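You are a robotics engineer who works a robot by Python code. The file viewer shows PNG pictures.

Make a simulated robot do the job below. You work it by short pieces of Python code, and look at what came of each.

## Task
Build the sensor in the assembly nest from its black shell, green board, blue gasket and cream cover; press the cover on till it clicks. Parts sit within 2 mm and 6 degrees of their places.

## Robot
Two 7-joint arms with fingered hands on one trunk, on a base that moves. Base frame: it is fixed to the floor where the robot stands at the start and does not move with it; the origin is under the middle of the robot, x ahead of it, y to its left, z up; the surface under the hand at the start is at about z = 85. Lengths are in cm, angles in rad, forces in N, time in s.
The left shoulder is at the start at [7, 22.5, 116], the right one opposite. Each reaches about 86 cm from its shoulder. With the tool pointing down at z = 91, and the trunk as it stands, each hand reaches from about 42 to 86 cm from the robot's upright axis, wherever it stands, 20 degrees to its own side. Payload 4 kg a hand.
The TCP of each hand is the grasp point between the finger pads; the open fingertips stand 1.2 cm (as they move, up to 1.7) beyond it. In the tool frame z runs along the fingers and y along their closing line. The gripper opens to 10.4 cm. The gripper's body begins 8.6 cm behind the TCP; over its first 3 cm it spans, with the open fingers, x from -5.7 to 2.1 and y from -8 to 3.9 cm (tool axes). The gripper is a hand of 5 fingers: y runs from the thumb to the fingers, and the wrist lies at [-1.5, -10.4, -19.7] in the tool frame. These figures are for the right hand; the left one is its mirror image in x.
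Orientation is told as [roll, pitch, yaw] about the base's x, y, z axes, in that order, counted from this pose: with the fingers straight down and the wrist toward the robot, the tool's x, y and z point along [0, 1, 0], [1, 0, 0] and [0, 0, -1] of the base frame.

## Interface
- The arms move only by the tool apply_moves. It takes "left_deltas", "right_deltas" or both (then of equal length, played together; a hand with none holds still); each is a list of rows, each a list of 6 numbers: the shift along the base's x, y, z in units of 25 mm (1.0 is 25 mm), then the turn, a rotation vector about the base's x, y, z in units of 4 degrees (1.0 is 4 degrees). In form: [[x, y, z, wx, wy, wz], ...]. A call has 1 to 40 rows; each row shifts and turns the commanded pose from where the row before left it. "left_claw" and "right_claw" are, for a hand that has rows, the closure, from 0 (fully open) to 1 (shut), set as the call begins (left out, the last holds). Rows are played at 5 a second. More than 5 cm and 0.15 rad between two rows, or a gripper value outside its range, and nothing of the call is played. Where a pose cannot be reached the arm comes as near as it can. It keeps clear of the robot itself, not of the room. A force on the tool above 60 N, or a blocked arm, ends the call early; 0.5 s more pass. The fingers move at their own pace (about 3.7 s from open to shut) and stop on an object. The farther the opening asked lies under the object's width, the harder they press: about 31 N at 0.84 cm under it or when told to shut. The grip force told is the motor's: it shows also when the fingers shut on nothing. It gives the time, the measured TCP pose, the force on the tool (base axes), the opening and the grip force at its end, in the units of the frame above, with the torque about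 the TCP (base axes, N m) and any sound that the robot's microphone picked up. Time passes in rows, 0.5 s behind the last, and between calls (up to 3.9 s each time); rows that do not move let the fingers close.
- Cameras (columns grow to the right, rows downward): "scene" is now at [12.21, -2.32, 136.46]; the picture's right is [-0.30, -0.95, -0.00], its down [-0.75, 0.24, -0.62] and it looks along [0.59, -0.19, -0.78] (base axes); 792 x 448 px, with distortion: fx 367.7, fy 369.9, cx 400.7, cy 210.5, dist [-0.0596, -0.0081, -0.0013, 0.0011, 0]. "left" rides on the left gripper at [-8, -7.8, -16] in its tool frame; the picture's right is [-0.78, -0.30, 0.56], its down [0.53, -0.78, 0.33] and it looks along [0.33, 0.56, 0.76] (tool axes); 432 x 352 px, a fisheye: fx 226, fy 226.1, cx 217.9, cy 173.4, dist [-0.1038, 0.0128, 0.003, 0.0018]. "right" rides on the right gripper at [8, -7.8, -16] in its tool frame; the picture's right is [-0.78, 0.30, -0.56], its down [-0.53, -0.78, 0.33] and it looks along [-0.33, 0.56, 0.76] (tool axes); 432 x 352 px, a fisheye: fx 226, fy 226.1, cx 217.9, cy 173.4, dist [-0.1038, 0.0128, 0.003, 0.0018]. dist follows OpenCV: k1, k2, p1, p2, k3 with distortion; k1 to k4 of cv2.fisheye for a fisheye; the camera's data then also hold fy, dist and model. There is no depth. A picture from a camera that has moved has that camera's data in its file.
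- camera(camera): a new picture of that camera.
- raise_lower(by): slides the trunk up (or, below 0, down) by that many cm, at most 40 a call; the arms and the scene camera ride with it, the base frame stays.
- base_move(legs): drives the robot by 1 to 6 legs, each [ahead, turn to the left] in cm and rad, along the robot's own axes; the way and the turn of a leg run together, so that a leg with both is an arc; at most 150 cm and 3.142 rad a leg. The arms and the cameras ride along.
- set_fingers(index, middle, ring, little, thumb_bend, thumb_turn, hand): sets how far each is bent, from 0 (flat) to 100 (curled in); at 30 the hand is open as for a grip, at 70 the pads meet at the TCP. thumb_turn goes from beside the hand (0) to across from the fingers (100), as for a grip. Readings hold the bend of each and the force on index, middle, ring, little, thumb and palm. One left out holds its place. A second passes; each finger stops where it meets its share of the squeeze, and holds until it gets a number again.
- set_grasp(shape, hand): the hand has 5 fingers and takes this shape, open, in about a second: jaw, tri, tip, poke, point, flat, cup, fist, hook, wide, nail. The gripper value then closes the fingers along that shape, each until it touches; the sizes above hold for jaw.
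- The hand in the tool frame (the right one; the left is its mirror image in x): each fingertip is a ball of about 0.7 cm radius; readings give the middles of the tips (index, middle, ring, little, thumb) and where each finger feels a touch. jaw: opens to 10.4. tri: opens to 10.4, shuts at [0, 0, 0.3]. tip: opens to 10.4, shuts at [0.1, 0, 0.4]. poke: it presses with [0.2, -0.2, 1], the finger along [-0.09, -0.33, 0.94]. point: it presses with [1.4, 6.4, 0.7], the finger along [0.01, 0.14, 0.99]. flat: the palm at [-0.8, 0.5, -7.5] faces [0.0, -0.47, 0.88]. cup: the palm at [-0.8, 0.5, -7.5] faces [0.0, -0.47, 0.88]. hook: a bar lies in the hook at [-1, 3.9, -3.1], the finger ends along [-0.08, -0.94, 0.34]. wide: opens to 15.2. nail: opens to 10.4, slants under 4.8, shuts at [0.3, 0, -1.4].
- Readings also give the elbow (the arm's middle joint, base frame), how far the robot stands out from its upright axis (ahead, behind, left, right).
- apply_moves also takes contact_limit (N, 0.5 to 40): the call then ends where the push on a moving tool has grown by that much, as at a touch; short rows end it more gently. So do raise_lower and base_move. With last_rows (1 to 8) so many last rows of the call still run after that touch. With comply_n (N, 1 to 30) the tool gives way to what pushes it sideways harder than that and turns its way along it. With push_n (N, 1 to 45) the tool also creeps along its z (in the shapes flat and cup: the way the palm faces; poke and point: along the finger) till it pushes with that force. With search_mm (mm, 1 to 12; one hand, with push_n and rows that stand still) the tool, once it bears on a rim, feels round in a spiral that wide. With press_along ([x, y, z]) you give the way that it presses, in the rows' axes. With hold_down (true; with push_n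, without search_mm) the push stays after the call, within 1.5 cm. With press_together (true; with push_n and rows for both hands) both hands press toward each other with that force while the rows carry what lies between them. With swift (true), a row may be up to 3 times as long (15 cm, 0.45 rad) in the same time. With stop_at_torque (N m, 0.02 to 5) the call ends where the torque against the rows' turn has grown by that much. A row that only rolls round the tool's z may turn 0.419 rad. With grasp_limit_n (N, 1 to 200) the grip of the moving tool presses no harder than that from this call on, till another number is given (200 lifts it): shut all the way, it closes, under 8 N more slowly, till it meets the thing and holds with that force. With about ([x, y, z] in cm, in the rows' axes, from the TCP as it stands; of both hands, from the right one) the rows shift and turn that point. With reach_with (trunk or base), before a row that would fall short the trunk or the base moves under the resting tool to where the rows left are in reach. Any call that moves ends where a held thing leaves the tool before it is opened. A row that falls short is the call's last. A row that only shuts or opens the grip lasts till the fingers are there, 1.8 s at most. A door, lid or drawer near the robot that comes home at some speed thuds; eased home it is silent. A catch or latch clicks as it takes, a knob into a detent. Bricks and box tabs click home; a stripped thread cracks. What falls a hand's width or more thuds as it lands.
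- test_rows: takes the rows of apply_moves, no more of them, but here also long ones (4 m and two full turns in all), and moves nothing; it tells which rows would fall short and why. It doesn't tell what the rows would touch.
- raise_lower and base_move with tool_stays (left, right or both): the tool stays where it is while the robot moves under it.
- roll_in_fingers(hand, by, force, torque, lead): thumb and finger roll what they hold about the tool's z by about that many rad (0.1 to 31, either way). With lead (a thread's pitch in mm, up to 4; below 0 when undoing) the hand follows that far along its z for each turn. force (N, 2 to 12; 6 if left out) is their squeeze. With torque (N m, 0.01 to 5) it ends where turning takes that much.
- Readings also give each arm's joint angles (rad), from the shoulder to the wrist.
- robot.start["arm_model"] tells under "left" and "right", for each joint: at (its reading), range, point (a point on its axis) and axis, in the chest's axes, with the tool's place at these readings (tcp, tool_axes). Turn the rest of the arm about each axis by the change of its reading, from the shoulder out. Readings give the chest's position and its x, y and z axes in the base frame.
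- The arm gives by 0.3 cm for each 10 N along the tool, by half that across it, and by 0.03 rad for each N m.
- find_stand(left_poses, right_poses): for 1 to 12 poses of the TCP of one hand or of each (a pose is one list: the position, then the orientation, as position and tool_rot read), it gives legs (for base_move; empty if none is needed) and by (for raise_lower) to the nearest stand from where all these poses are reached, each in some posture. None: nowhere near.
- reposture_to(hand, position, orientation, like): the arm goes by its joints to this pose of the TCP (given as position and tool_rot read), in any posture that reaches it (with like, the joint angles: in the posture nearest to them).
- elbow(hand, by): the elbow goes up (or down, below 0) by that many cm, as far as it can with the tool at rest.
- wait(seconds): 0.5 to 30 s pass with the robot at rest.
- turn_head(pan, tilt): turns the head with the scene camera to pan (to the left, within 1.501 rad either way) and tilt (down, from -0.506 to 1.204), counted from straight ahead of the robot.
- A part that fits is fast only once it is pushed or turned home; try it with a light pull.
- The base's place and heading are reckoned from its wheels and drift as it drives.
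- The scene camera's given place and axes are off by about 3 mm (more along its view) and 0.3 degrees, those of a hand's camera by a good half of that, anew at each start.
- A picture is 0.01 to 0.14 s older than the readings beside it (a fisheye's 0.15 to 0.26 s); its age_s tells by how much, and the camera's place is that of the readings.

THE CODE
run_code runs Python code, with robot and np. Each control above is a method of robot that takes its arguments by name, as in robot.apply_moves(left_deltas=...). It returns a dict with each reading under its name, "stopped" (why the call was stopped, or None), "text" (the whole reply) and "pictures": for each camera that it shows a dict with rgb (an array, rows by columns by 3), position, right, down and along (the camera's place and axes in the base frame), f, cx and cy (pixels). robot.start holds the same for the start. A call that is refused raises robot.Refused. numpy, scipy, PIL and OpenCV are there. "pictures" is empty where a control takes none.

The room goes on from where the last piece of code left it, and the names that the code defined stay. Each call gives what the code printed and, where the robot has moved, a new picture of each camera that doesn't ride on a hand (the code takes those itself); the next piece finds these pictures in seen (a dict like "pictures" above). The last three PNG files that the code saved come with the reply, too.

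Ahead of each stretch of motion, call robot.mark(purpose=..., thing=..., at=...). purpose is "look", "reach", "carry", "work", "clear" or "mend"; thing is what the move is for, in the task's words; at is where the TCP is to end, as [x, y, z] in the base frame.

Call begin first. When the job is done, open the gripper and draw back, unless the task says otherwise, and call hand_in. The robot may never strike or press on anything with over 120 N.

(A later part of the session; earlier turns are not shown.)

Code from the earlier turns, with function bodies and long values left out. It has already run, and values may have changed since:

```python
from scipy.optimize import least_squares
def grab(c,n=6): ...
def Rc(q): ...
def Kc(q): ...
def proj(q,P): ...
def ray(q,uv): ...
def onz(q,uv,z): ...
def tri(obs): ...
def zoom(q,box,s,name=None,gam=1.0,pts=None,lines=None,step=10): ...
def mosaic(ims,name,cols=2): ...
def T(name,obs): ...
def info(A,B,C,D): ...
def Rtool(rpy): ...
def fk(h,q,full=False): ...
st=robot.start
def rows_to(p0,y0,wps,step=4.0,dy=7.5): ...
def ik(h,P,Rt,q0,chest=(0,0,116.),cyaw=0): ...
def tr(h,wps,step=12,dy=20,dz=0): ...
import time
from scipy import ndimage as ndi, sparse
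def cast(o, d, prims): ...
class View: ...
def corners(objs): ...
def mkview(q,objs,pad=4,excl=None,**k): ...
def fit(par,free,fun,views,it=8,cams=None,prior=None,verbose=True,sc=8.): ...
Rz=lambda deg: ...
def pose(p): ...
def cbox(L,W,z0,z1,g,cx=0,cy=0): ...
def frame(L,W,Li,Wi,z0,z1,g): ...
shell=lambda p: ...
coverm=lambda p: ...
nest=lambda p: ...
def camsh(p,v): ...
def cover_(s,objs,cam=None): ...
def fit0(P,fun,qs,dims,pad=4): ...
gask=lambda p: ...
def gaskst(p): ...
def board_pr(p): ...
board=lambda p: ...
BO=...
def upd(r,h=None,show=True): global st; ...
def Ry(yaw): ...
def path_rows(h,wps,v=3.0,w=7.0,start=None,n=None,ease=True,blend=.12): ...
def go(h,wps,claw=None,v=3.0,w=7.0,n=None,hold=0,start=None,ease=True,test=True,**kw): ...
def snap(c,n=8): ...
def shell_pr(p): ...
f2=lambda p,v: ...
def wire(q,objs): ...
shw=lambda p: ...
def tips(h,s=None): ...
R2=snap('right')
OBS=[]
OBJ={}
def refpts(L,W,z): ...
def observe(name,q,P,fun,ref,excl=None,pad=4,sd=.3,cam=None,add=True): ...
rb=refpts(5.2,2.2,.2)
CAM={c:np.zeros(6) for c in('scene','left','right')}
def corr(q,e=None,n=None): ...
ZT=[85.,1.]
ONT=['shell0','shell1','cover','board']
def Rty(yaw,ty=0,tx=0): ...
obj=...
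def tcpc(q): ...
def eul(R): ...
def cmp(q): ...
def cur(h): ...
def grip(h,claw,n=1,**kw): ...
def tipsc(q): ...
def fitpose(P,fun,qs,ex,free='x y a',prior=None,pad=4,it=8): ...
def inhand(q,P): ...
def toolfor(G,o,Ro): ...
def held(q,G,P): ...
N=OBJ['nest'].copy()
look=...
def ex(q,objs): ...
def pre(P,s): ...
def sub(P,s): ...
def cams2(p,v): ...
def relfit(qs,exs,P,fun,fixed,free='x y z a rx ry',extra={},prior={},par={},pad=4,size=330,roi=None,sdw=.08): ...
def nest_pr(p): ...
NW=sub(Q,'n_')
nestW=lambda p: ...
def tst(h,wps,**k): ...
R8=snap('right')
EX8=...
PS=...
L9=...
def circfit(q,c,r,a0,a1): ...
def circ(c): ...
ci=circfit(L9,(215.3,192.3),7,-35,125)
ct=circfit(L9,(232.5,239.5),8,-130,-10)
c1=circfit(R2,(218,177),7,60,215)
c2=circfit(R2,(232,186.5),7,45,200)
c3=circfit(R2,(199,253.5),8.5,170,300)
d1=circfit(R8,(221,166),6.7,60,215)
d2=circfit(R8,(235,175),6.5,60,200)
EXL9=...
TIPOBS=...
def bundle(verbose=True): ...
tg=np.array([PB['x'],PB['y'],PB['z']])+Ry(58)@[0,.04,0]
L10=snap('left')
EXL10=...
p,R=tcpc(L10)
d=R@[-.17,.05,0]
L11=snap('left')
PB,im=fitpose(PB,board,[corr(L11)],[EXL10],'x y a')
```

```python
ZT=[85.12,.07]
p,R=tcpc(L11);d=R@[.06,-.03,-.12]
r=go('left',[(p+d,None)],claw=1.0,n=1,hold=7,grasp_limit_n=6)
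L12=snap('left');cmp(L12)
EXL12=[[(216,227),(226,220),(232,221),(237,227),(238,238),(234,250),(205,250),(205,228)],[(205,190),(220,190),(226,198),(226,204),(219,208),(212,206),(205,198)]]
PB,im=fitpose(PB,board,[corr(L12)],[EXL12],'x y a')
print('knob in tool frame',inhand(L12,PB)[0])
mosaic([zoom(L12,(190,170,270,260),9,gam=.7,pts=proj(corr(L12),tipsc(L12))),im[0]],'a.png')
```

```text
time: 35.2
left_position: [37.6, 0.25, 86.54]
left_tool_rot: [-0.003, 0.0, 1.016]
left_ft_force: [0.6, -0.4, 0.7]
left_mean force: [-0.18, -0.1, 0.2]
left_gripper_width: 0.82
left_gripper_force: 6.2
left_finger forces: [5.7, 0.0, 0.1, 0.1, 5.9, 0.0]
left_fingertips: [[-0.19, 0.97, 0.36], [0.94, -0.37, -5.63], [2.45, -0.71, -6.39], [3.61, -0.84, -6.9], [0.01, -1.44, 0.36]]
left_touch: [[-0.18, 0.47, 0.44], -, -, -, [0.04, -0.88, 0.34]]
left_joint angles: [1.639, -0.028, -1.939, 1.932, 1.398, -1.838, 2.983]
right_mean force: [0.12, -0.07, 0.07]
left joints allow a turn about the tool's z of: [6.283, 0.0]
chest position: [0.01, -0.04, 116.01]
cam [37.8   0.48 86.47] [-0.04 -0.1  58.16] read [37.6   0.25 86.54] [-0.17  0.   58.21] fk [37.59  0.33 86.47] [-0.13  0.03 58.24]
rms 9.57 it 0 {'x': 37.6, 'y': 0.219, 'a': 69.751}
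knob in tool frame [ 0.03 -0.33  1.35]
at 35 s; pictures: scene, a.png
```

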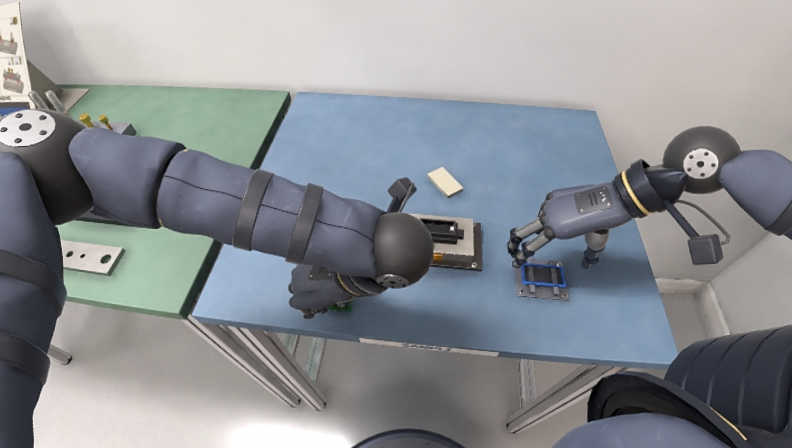

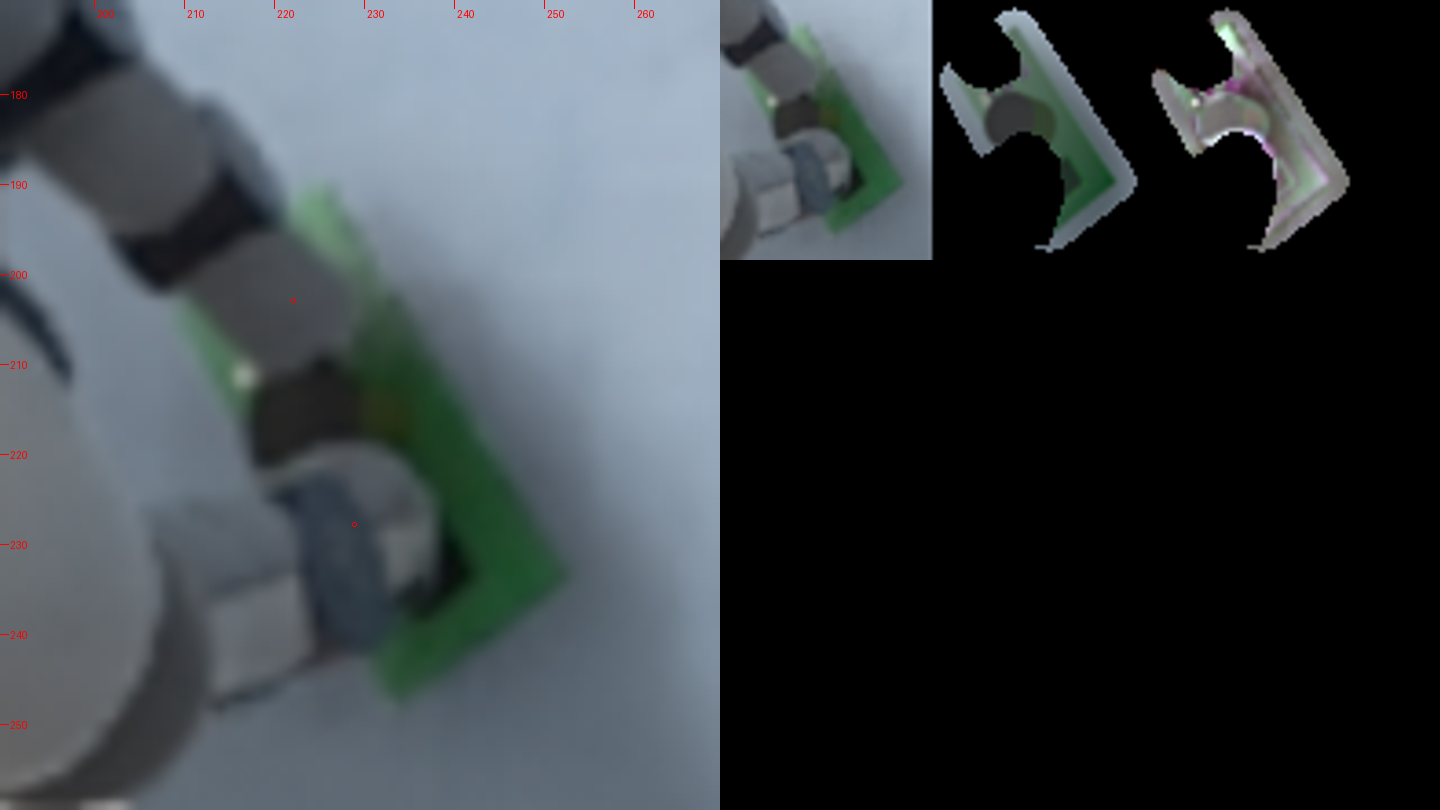

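```python
Nold=N.copy();dS=Rz(Nold[3]).T@(pose(PS)[0]-Nold[:3]);daS=PS['a']-Nold[3]
bundle(False)
N=OBJ['nest'].copy();NW=obj('nest',NW)
o=N[:3]+Rz(N[3])@dS;PS=dict(PS,x=o[0],y=o[1],z=o[2],a=N[3]+daS,rx=0,ry=0)
GB=inhand(L12,PB)
pt,Rt=toolfor(GB,pose(PS)[0]+[0,0,2.3+.7],Rz(PS['a']));print(pt,eul(Rt))
robot.mark(purpose='carry',thing='green board',at=list(map(float,pt-[0,0,1.8])))
p,R=tcpc(L12)
r=go('left',[(p+[0,0,1.6],56),(p+[.5,-1,5],35),((41,-9,93),-45),(pt+[0,0,.8],Rz(6)@Rt),(pt,Rt)],v=1.6,w=7.5,hold=1)
if r:
    L13=snap('left');S13=snap('scene');R13=snap('right');cmp(L13)
    ob=[(*pose(held(L13,GB,BO)),[cbox(5.15,2.15,0,.16,0)])]+shw(PS)
    mosaic([look(L13,ob,50,8,lines=False,gam=.6),look(S13,ob,33,12,lines=False,gam=.6),look(R13,ob,33,12,lines=False,gam=.6),look(L13,ob,100,4,gam=.6)],'a.png')
```

```text
scene [-0.11 -0.14 -0.36] [0.07 0.   0.08] sd [0.17 0.15 0.16]
left [0.1  0.13 0.09] [-0.14 -0.04 -0.02] sd [0.07 0.07 0.11]
right [-0.12 -0.01 -0.05] [-0.    0.03 -0.  ] sd [0.06 0.06 0.09]
shell0 [  69.16  -24.33   85.1  -171.96   -0.  ] sd [0.09 0.07 0.08 0.55]
cover [  55.09  -24.62   85.15 -165.18   -0.01] sd [0.06 0.05 0.07 0.34]
nest [  43.03  -17.97   87.97 -113.86   -0.  ] sd [0.06 0.05 0.08 0.2 ]
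gask [  31.65  -31.54   86.19 -114.07   -0.01] sd [0.07 0.06 0.11 0.31]
board [37.64  0.38 85.11 69.69 -0.  ] sd [0.07 0.08 0.08 0.37]
shell1 [  76.28  -28.5    85.14 -173.43   -0.01] sd [0.07 0.07 0.08 0.31]
table 85.12 0.06 cost 21.6
[ 42.8  -18.28  91.88] [  -0.04   -0.1  -125.73]
time: 41.0
left_position: [42.68, -18.43, 91.9]
left_tool_rot: [-0.006, -0.006, -2.195]
left_ft_force: [0.4, 0.6, -0.5]
left_gripper_width: 0.83
left_gripper_force: 6.6
left_finger forces: [6.3, 0.0, 0.1, 0.0, 6.4, 0.0]
left_fingertips: [[-0.19, 0.97, 0.36], [0.85, -0.26, -5.79], [2.48, -0.47, -6.59], [3.66, -0.53, -7.14], [-0.13, -1.49, 0.26]]
left_touch: [[-0.12, 0.6, 0.39], -, -, -, [-0.11, -0.74, 0.44]]
left_joint angles: [1.497, -0.061, -1.611, 1.23, 2.068, -1.14, -1.037]
left joints allow a turn about the tool's z of: [0.698, -2.269]
chest position: [-0.01, -0.09, 116.05]
cam [ 42.73 -18.34  91.87] [  -0.33   -0.28 -125.74] read [ 42.68 -18.43  91.9 ] [  -0.34   -0.34 -125.76] fk [ 42.58 -18.3   91.94] [  -0.44   -0.31 -125.7 ]
at 41 s; pictures: scene, a.png
```

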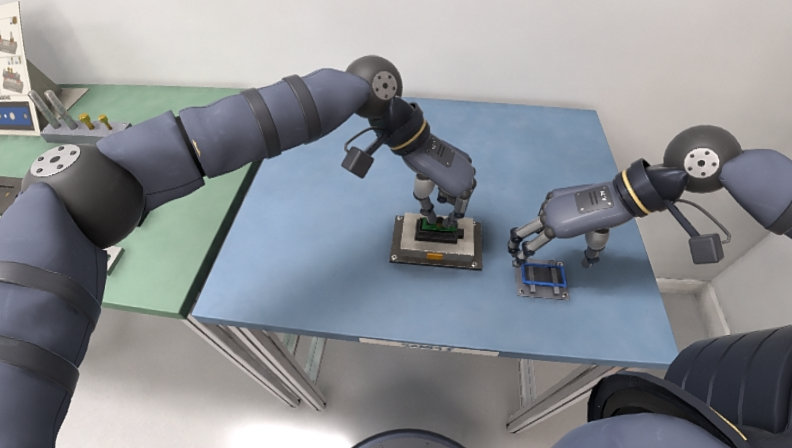

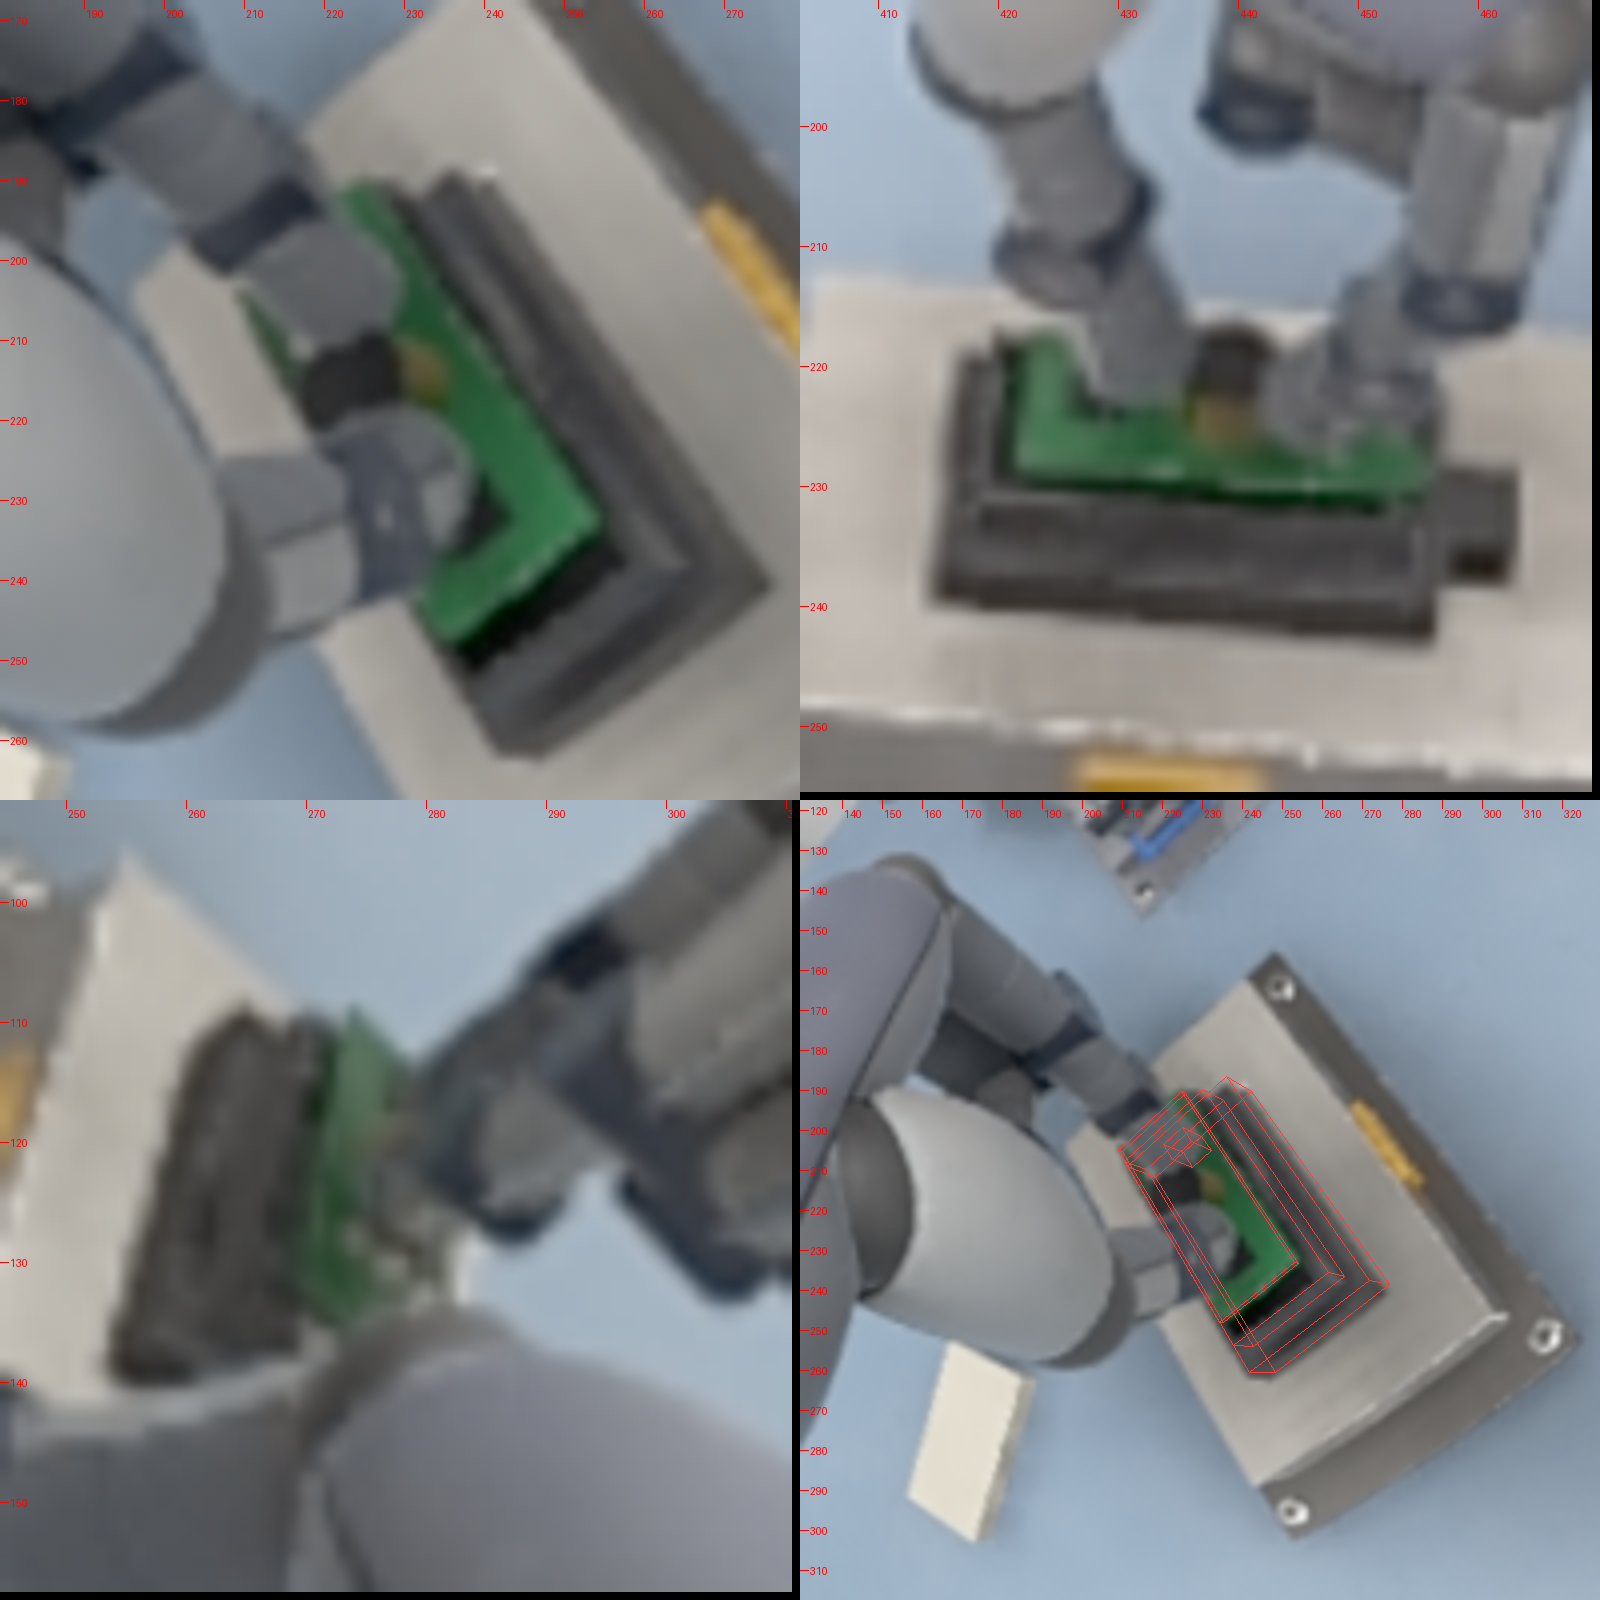

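```python
EXLb=[[(130,170),(190,205),(203,218),(207,223),(217,222),(223,218),(229,217),(235,220),(239,226),(239,233),(234,239),(232,243),(218,249),(205,260),(190,262),(185,310),(130,310)],[(150,130),(196,157),(217,181),(222,193),(228,197),(231,203),(228,210),(221,213),(215,210),(209,203),(202,199),(160,200)]]
EXSb=[[(412,190),(419,214),(426,217),(428,223),(434,224),(437,220),(437,214),(433,190)],[(441,222),(443,218),(447,216),(448,211),(435,200),(470,190),(465,217),(457,219),(457,224),(451,226),(446,228),(442,226)]]
EXRb=EX8+[[(278,114),(292,100),(320,90),(320,135),(283,135),(279,127),(276,122)]]
fx=lambda p:nest(NW)+shell(sub(p,'s_'))
t0=time.time()
Q,P13=relfit([L13,S13,R13],[EXLb,EXSb,EXRb],held(L13,GB,BO),board,fx,par=pre(PS,'s_'),extra={**{'s_'+k:.04 for k in 'x y h1 h2 Lr Wr t'.split()},'s_a':.5,'o_L':.04,'o_W':.04},size=440,roi=[(*pose(NW),[cbox(11.5,7.2,0,1.5,0,.27)])])
def inshell(P,S): print('in shell frame',Rz(S['a']).T@(pose(P)[0]-pose(S)[0]),'yaw',round((P['a']-S['a']+90)%180-90,2))
inshell(P13,sub(Q,'s_'));print(time.time()-t0)
```

```text
rms 10.85 it 4 {'cu0': 0.014, 'cv0': -0.124, 'cw0': 0.071, 'cz0': 0.655, 'cu1': 0.001, 'cv1': 0.02, 'cw1': 0.155, 'cz1': -0.061, 'cu2': 0.024, 'cv2': 0.189, 'cw2': 0.01, 'cz2': 0.124, 'o_x': 42.816, 'o_y': -18.229, 'o_z': 90.362, 'o_a': -112.551, 'o_rx': 1.15, 'o_ry': 0.607, 's_x': 43.062, 's_y': -18.026, 's_h1': 1.333, 's_h2': 2.289, 's_Lr': 5.695, 's_Wr': 2.804, 's_t': 0.21, 's_a': -113.84, 'o_L': 5.142, 'o_W': 2.138}
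in nest frame u,v,z [ 0.32 -0.09  2.39] yaw 1.31 rx,ry 1.1 0.6
in shell frame [ 0.29 -0.14  2.83] yaw 1.29
25.05210781097412
at 41 s; pictures: fit.png
```

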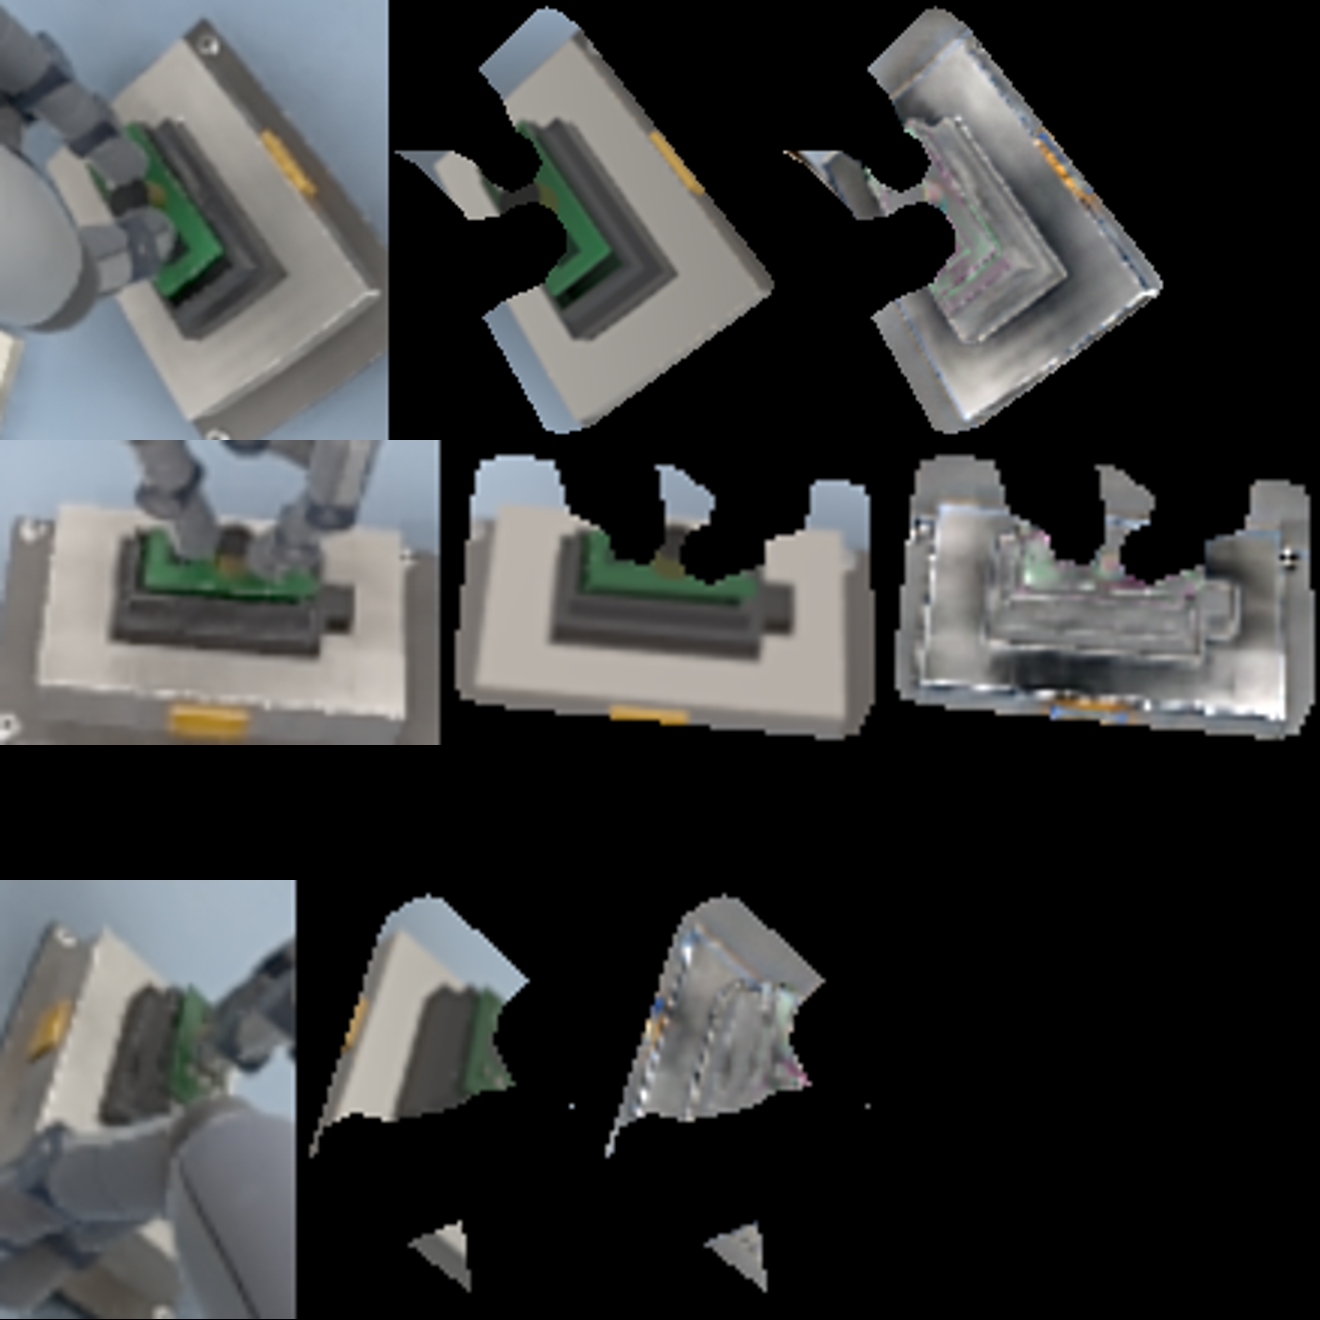

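```python
PS=sub(Q,'s_');BO.update(L=P13['L'],W=P13['W'])
GB=inhand(L13,P13)
pt,Rt=toolfor(GB,pose(PS)[0]+[0,0,2.42],Rz(PS['a']))
r=go('left',[(pt,Rt)],n=2,hold=1)
L14=snap('left');S14=snap('scene');R14=snap('right');cmp(L14)
def shiftex(ex,d): return [[(u+d[0],v+d[1]) for u,v in poly] for poly in ex]
def exfollow(ex,q,qa,qb): return shiftex(ex,proj(q,tcpc(qb)[0])[0]-proj(q,tcpc(qa)[0])[0])
ROI=[(*pose(NW),[cbox(11.5,7.2,0,1.5,0,.27)])]
Q,P14=relfit([L14,S14,R14],[EXLb,exfollow(EXSb,S14,L13,L14),EX8+exfollow(EXRb[1:],R14,L13,L14)],held(L14,GB,BO),board,fx,par=pre(PS,'s_'),size=440,roi=ROI)
inshell(P14,PS)
```

```text
time: 41.8
left_position: [42.89, -18.22, 91.5]
left_tool_rot: [-0.018, -0.021, -2.213]
left_ft_force: [0.1, -0.5, -0.3]
left_gripper_width: 0.83
left_gripper_force: 6.6
left_finger forces: [6.3, 0.1, 0.0, 0.0, 6.4, 0.0]
left_fingertips: [[-0.19, 0.97, 0.36], [0.85, -0.26, -5.79], [2.48, -0.47, -6.59], [3.66, -0.53, -7.14], [-0.13, -1.49, 0.26]]
left_touch: [[-0.08, 0.66, 0.37], -, -, -, [-0.14, -0.81, 0.39]]
left_joint angles: [1.478, -0.068, -1.602, 1.192, 2.08, -1.166, -1.08]
left joints allow a turn about the tool's z of: [0.524, -0.873]
chest position: [-0.02, -0.05, 116.05]
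cam [ 43.   -18.22  91.47] [  -0.98   -1.01 -126.75] read [ 42.89 -18.22  91.5 ] [  -1.03   -1.2  -126.8 ] fk [ 42.95 -18.18  91.49] [  -1.     -1.08 -126.59]
rms 10.36 it 4 {'cu0': 0.03, 'cv0': -0.032, 'cw0': 0.081, 'cz0': 0.021, 'cu1': -0.014, 'cv1': 0.02, 'cw1': 0.105, 'cz1': 0.019, 'cu2': 0.06, 'cv2': 0.192, 'cw2': 0.038, 'cz2': 0.245, 'o_x': 43.127, 'o_y': -18.081, 'o_z': 89.866, 'o_a': -113.866, 'o_rx': -1.128, 'o_ry': 1.127}
in nest frame u,v,z [0.06 0.14 1.89] yaw -0.01 rx,ry -1.1 1.1
in shell frame [0.02 0.08 2.34] yaw -0.03
at 42 s; pictures: scene, fit.png
```

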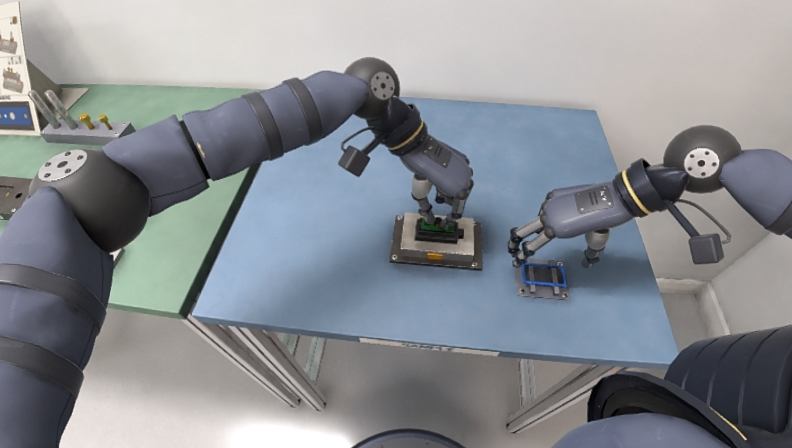

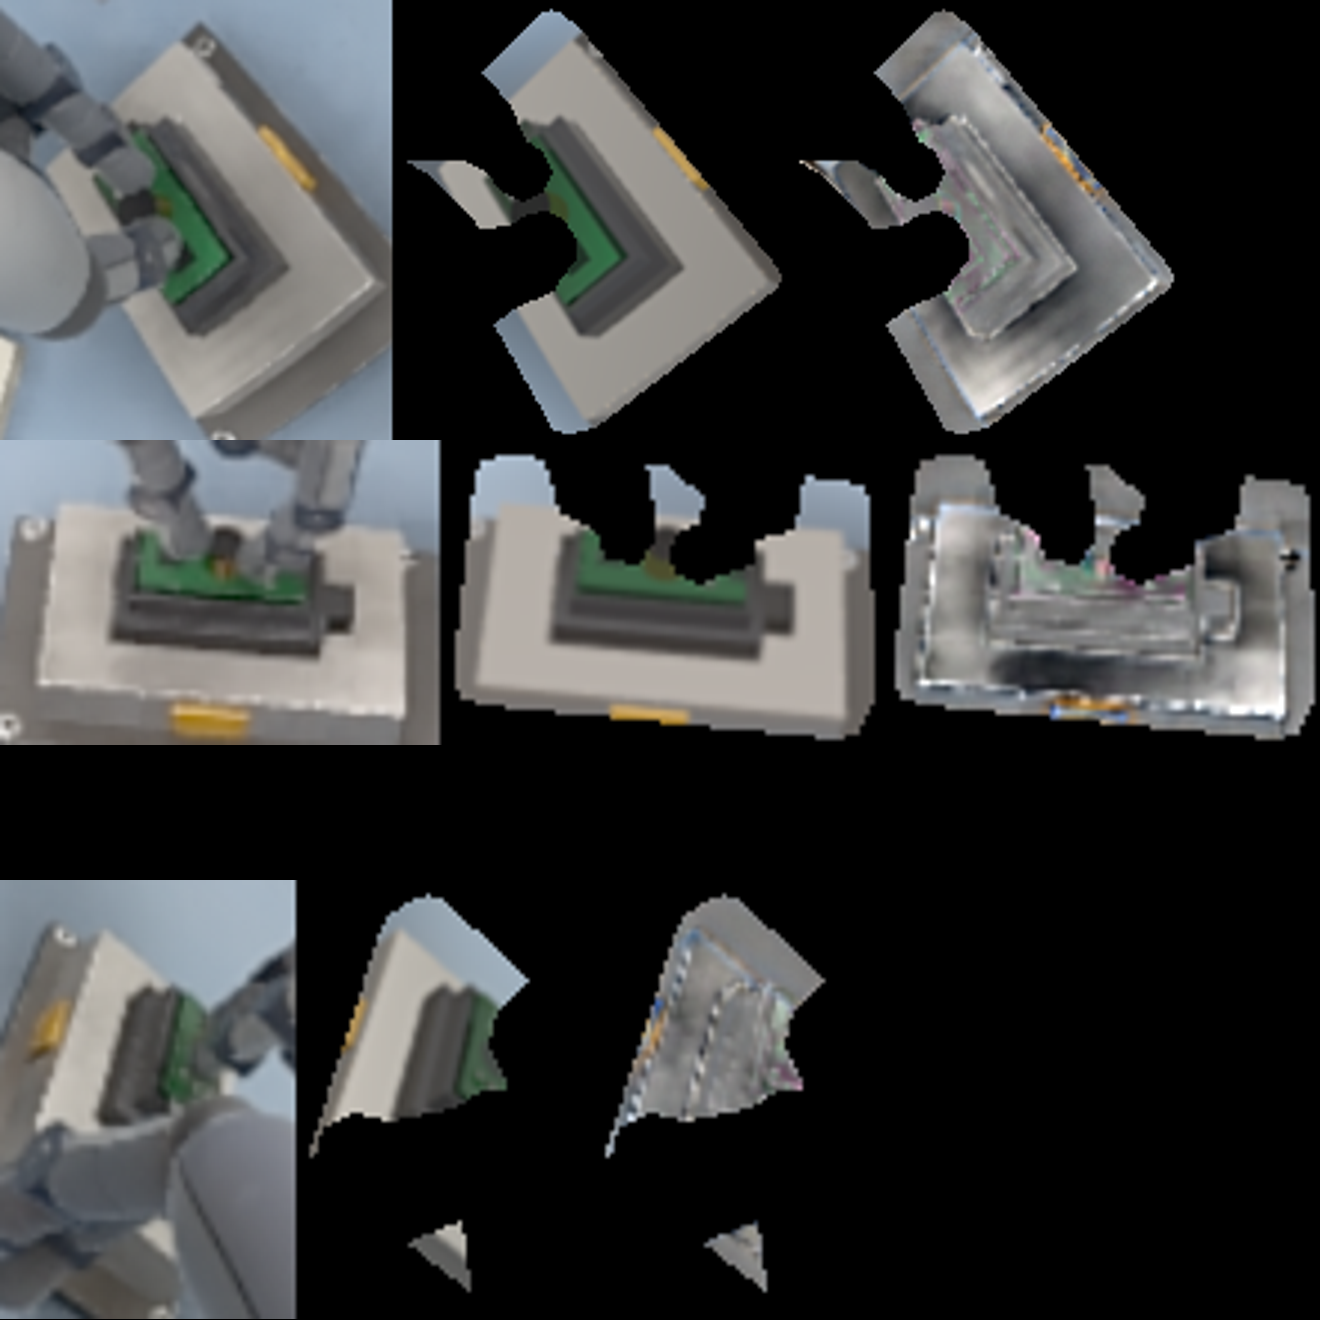

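```python
p,R=tcpc(L14);d=Rz(PS['a'])@[-.02,-.055,0]
rows=[list(map(float,np.r_[(d+[0,0,-.04])/2.5,0,0,0]))]+[[0,0,-.15/2.5,0,0,0]]*9+[[0]*6]
r=upd(robot.apply_moves(left_deltas=rows,contact_limit=2.0),'left')
L15=snap('left');S15=snap('scene');R15=snap('right');cmp(L15)
Q,P15=relfit([L15,S15,R15],[EXLb,exfollow(EXSb,S15,L13,L15),EX8+exfollow(EXRb[1:],R15,L13,L15)],held(L15,GB,BO),board,fx,par=pre(PS,'s_'),size=330,roi=ROI)
inshell(P15,PS)
mosaic([look(L15,ob,50,8,lines=False,gam=.6),look(S15,ob,33,12,lines=False,gam=.6)],'a.png')
```

```text
time: 43.2
left_position: [42.83, -18.24, 91.22]
left_tool_rot: [-0.018, -0.021, -2.213]
left_ft_force: [-0.1, 0.2, 2.0]
left_gripper_width: 0.86
left_gripper_force: 6.1
left_finger forces: [6.7, 0.0, 0.0, 0.0, 6.6, 0.0]
left_fingertips: [[-0.19, 0.97, 0.36], [0.85, -0.26, -5.79], [2.48, -0.47, -6.59], [3.66, -0.53, -7.14], [-0.13, -1.49, 0.26]]
left_touch: [[-0.08, 0.63, 0.42], -, -, -, [-0.16, -0.84, 0.35]]
left_joint angles: [1.475, -0.068, -1.602, 1.196, 2.075, -1.164, -1.079]
left joints allow a turn about the tool's z of: [0.524, -0.873]
chest position: [-0.01, -0.08, 116.04]
stopped in row 5 (left hand): the force on the tool changed by as much as was asked; the commanded pose now lies on the row's line, as far along as the tool got
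cam [ 42.86 -18.2   91.32] [  -1.07   -1.07 -126.72] read [ 42.83 -18.24  91.22] [  -1.03   -1.2  -126.8 ] fk [ 42.84 -18.2   91.36] [  -0.92   -1.02 -126.73]
rms 10.33 it 4 {'cu0': 0.044, 'cv0': 0.063, 'cw0': 0.167, 'cz0': -0.035, 'cu1': -0.022, 'cv1': 0.015, 'cw1': 0.044, 'cz1': -0.019, 'cu2': 0.053, 'cv2': 0.163, 'cw2': 0.023, 'cz2': -0.034, 'o_x': 43.039, 'o_y': -18.1, 'o_z': 89.79, 'o_a': -114.149, 'o_rx': 1.956, 'o_ry': -0.101}
in nest frame u,v,z [0.12 0.06 1.82] yaw -0.29 rx,ry 2.0 -0.1
in shell frame [0.08 0.01 2.26] yaw -0.31
at 43 s; pictures: scene, fit.png, a.png
```

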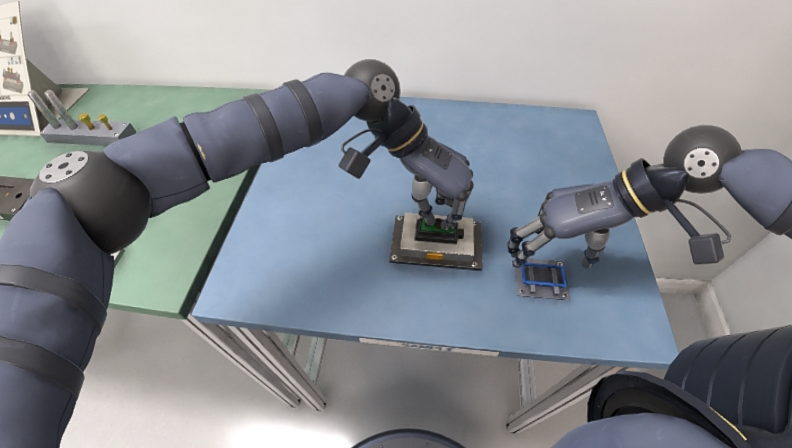

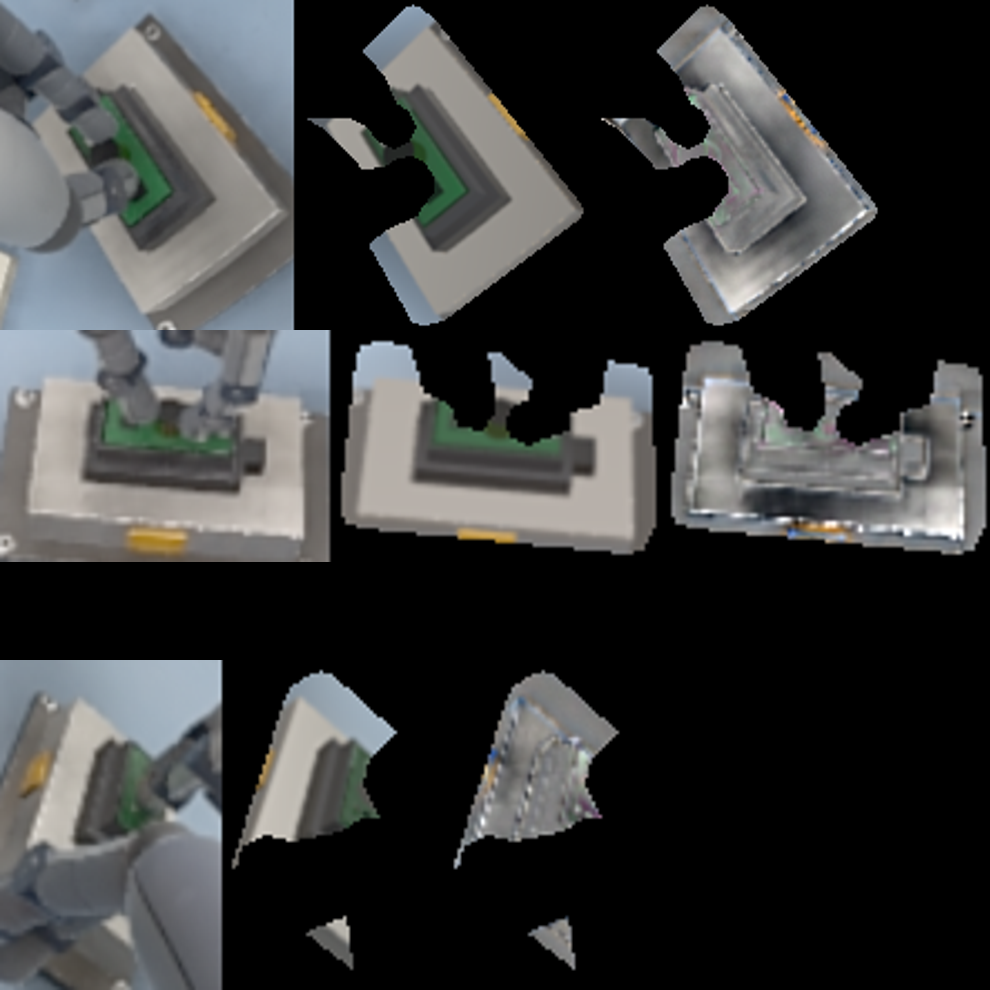

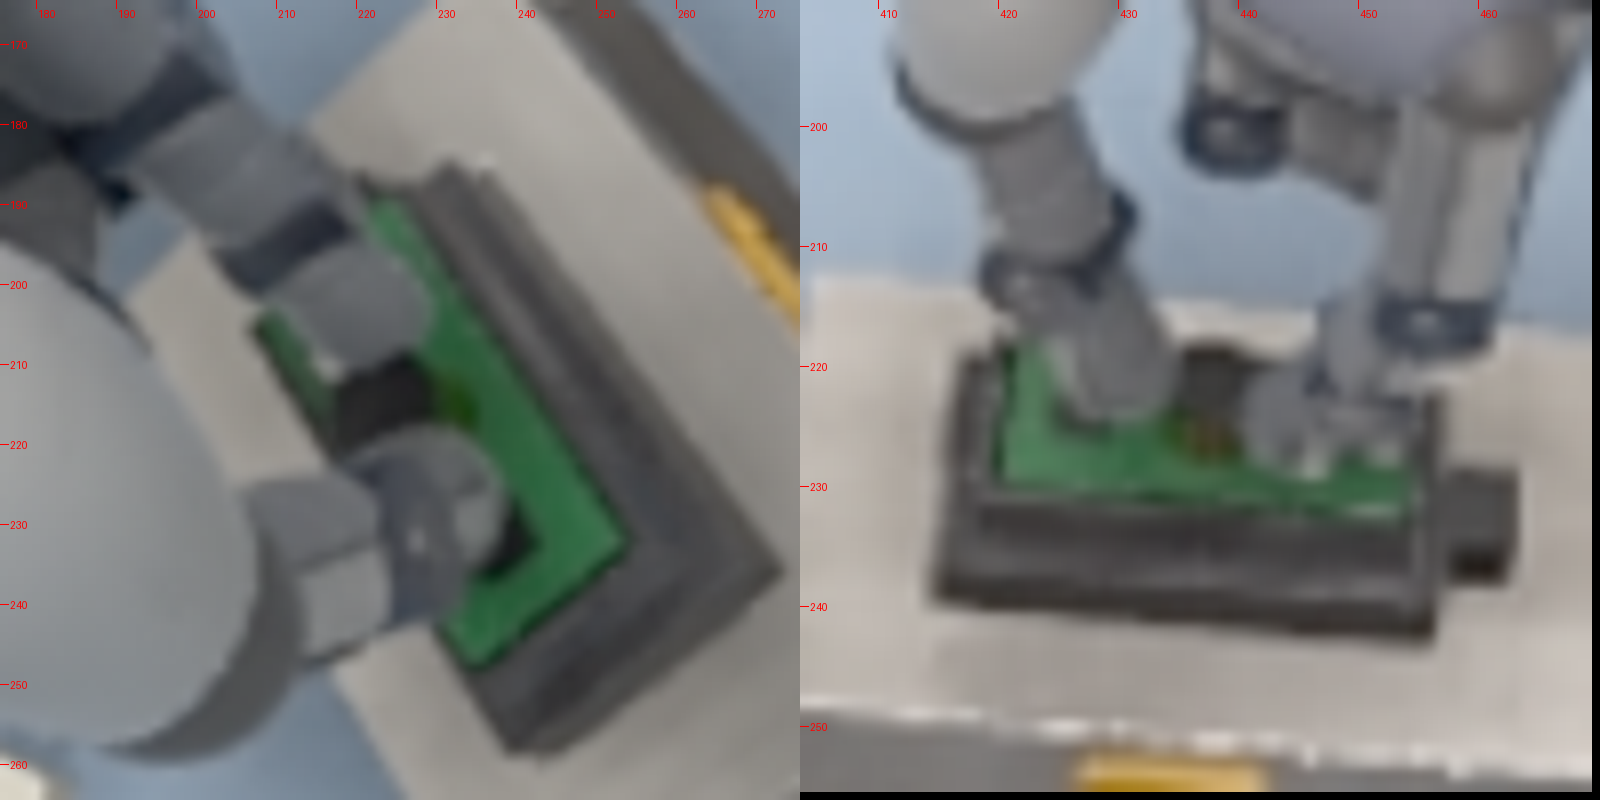

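```python
print('torque in shell frame',Rz(PS['a']).T@np.array(st['left_torque'])*100)
d=Rz(PS['a'])@[-.10,-.01,0]
rows=[[0,0,.10/2.5,0,0,0],list(map(float,np.r_[d/2.5,0,0,0])),[0,0,-.08/2.5,0,0,0]]+[[0,0,-.15/2.5,0,0,0]]*9+[[0]*6]
r=upd(robot.apply_moves(left_deltas=rows[:2]),'left')
L16=snap('left');S16=snap('scene');R16=snap('right');cmp(L16)
def measB(L,S,R,P0=None):
    Q,P=relfit([L,S,R],[EXLb,exfollow(EXSb,S,L13,L),EX8+exfollow(EXRb[1:],R,L13,L)],P0 or held(L,GB,BO),board,fx,par=pre(PS,'s_'),size=330,roi=ROI)
    inshell(P,PS);mosaic([look(L,ob,50,8,lines=False,gam=.6),look(S,ob,33,12,lines=False,gam=.6)],'a.png');return P
P16=measB(L16,S16,R16)
```

```text
torque in shell frame [-0.11 -2.23  0.  ]
time: 44.0
left_position: [42.85, -18.21, 91.54]
left_tool_rot: [-0.017, -0.019, -2.211]
left_ft_force: [0.5, 0.2, 0.1]
left_gripper_width: 0.86
left_gripper_force: 5.6
left_finger forces: [6.6, 0.1, 0.0, 0.1, 6.6, 0.0]
left_fingertips: [[-0.19, 0.97, 0.36], [0.85, -0.26, -5.79], [2.48, -0.47, -6.59], [3.66, -0.53, -7.14], [-0.13, -1.49, 0.26]]
left_touch: [[-0.17, 0.62, 0.35], -, -, -, [-0.03, -0.81, 0.27]]
left_joint angles: [1.477, -0.065, -1.599, 1.201, 2.075, -1.166, -1.077]
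left joints allow a turn about the tool's z of: [0.698, -0.873]
chest position: [-0.01, -0.07, 116.05]
cam [ 43.02 -18.12  91.46] [  -0.97   -0.96 -126.81] read [ 42.85 -18.21  91.54] [  -0.97   -1.09 -126.68] fk [ 42.81 -18.14  91.54] [  -0.88   -1.06 -126.8 ]
rms 10.31 it 5 {'cu0': 0.181, 'cv0': -0.095, 'cw0': 0.228, 'cz0': 0.014, 'cu1': -0.02, 'cv1': 0.018, 'cw1': 0.041, 'cz1': -0.059, 'cu2': 0.054, 'cv2': 0.154, 'cw2': 0.071, 'cz2': 0.137, 'o_x': 43.03, 'o_y': -17.992, 'o_z': 89.837, 'o_a': -114.2, 'o_rx': 0.062, 'o_ry': -2.338}
in nest frame u,v,z [0.02 0.01 1.87] yaw -0.34 rx,ry 0.1 -2.3
in shell frame [-0.02 -0.04  2.31] yaw -0.36
at 44 s; pictures: scene, fit.png, a.png
```

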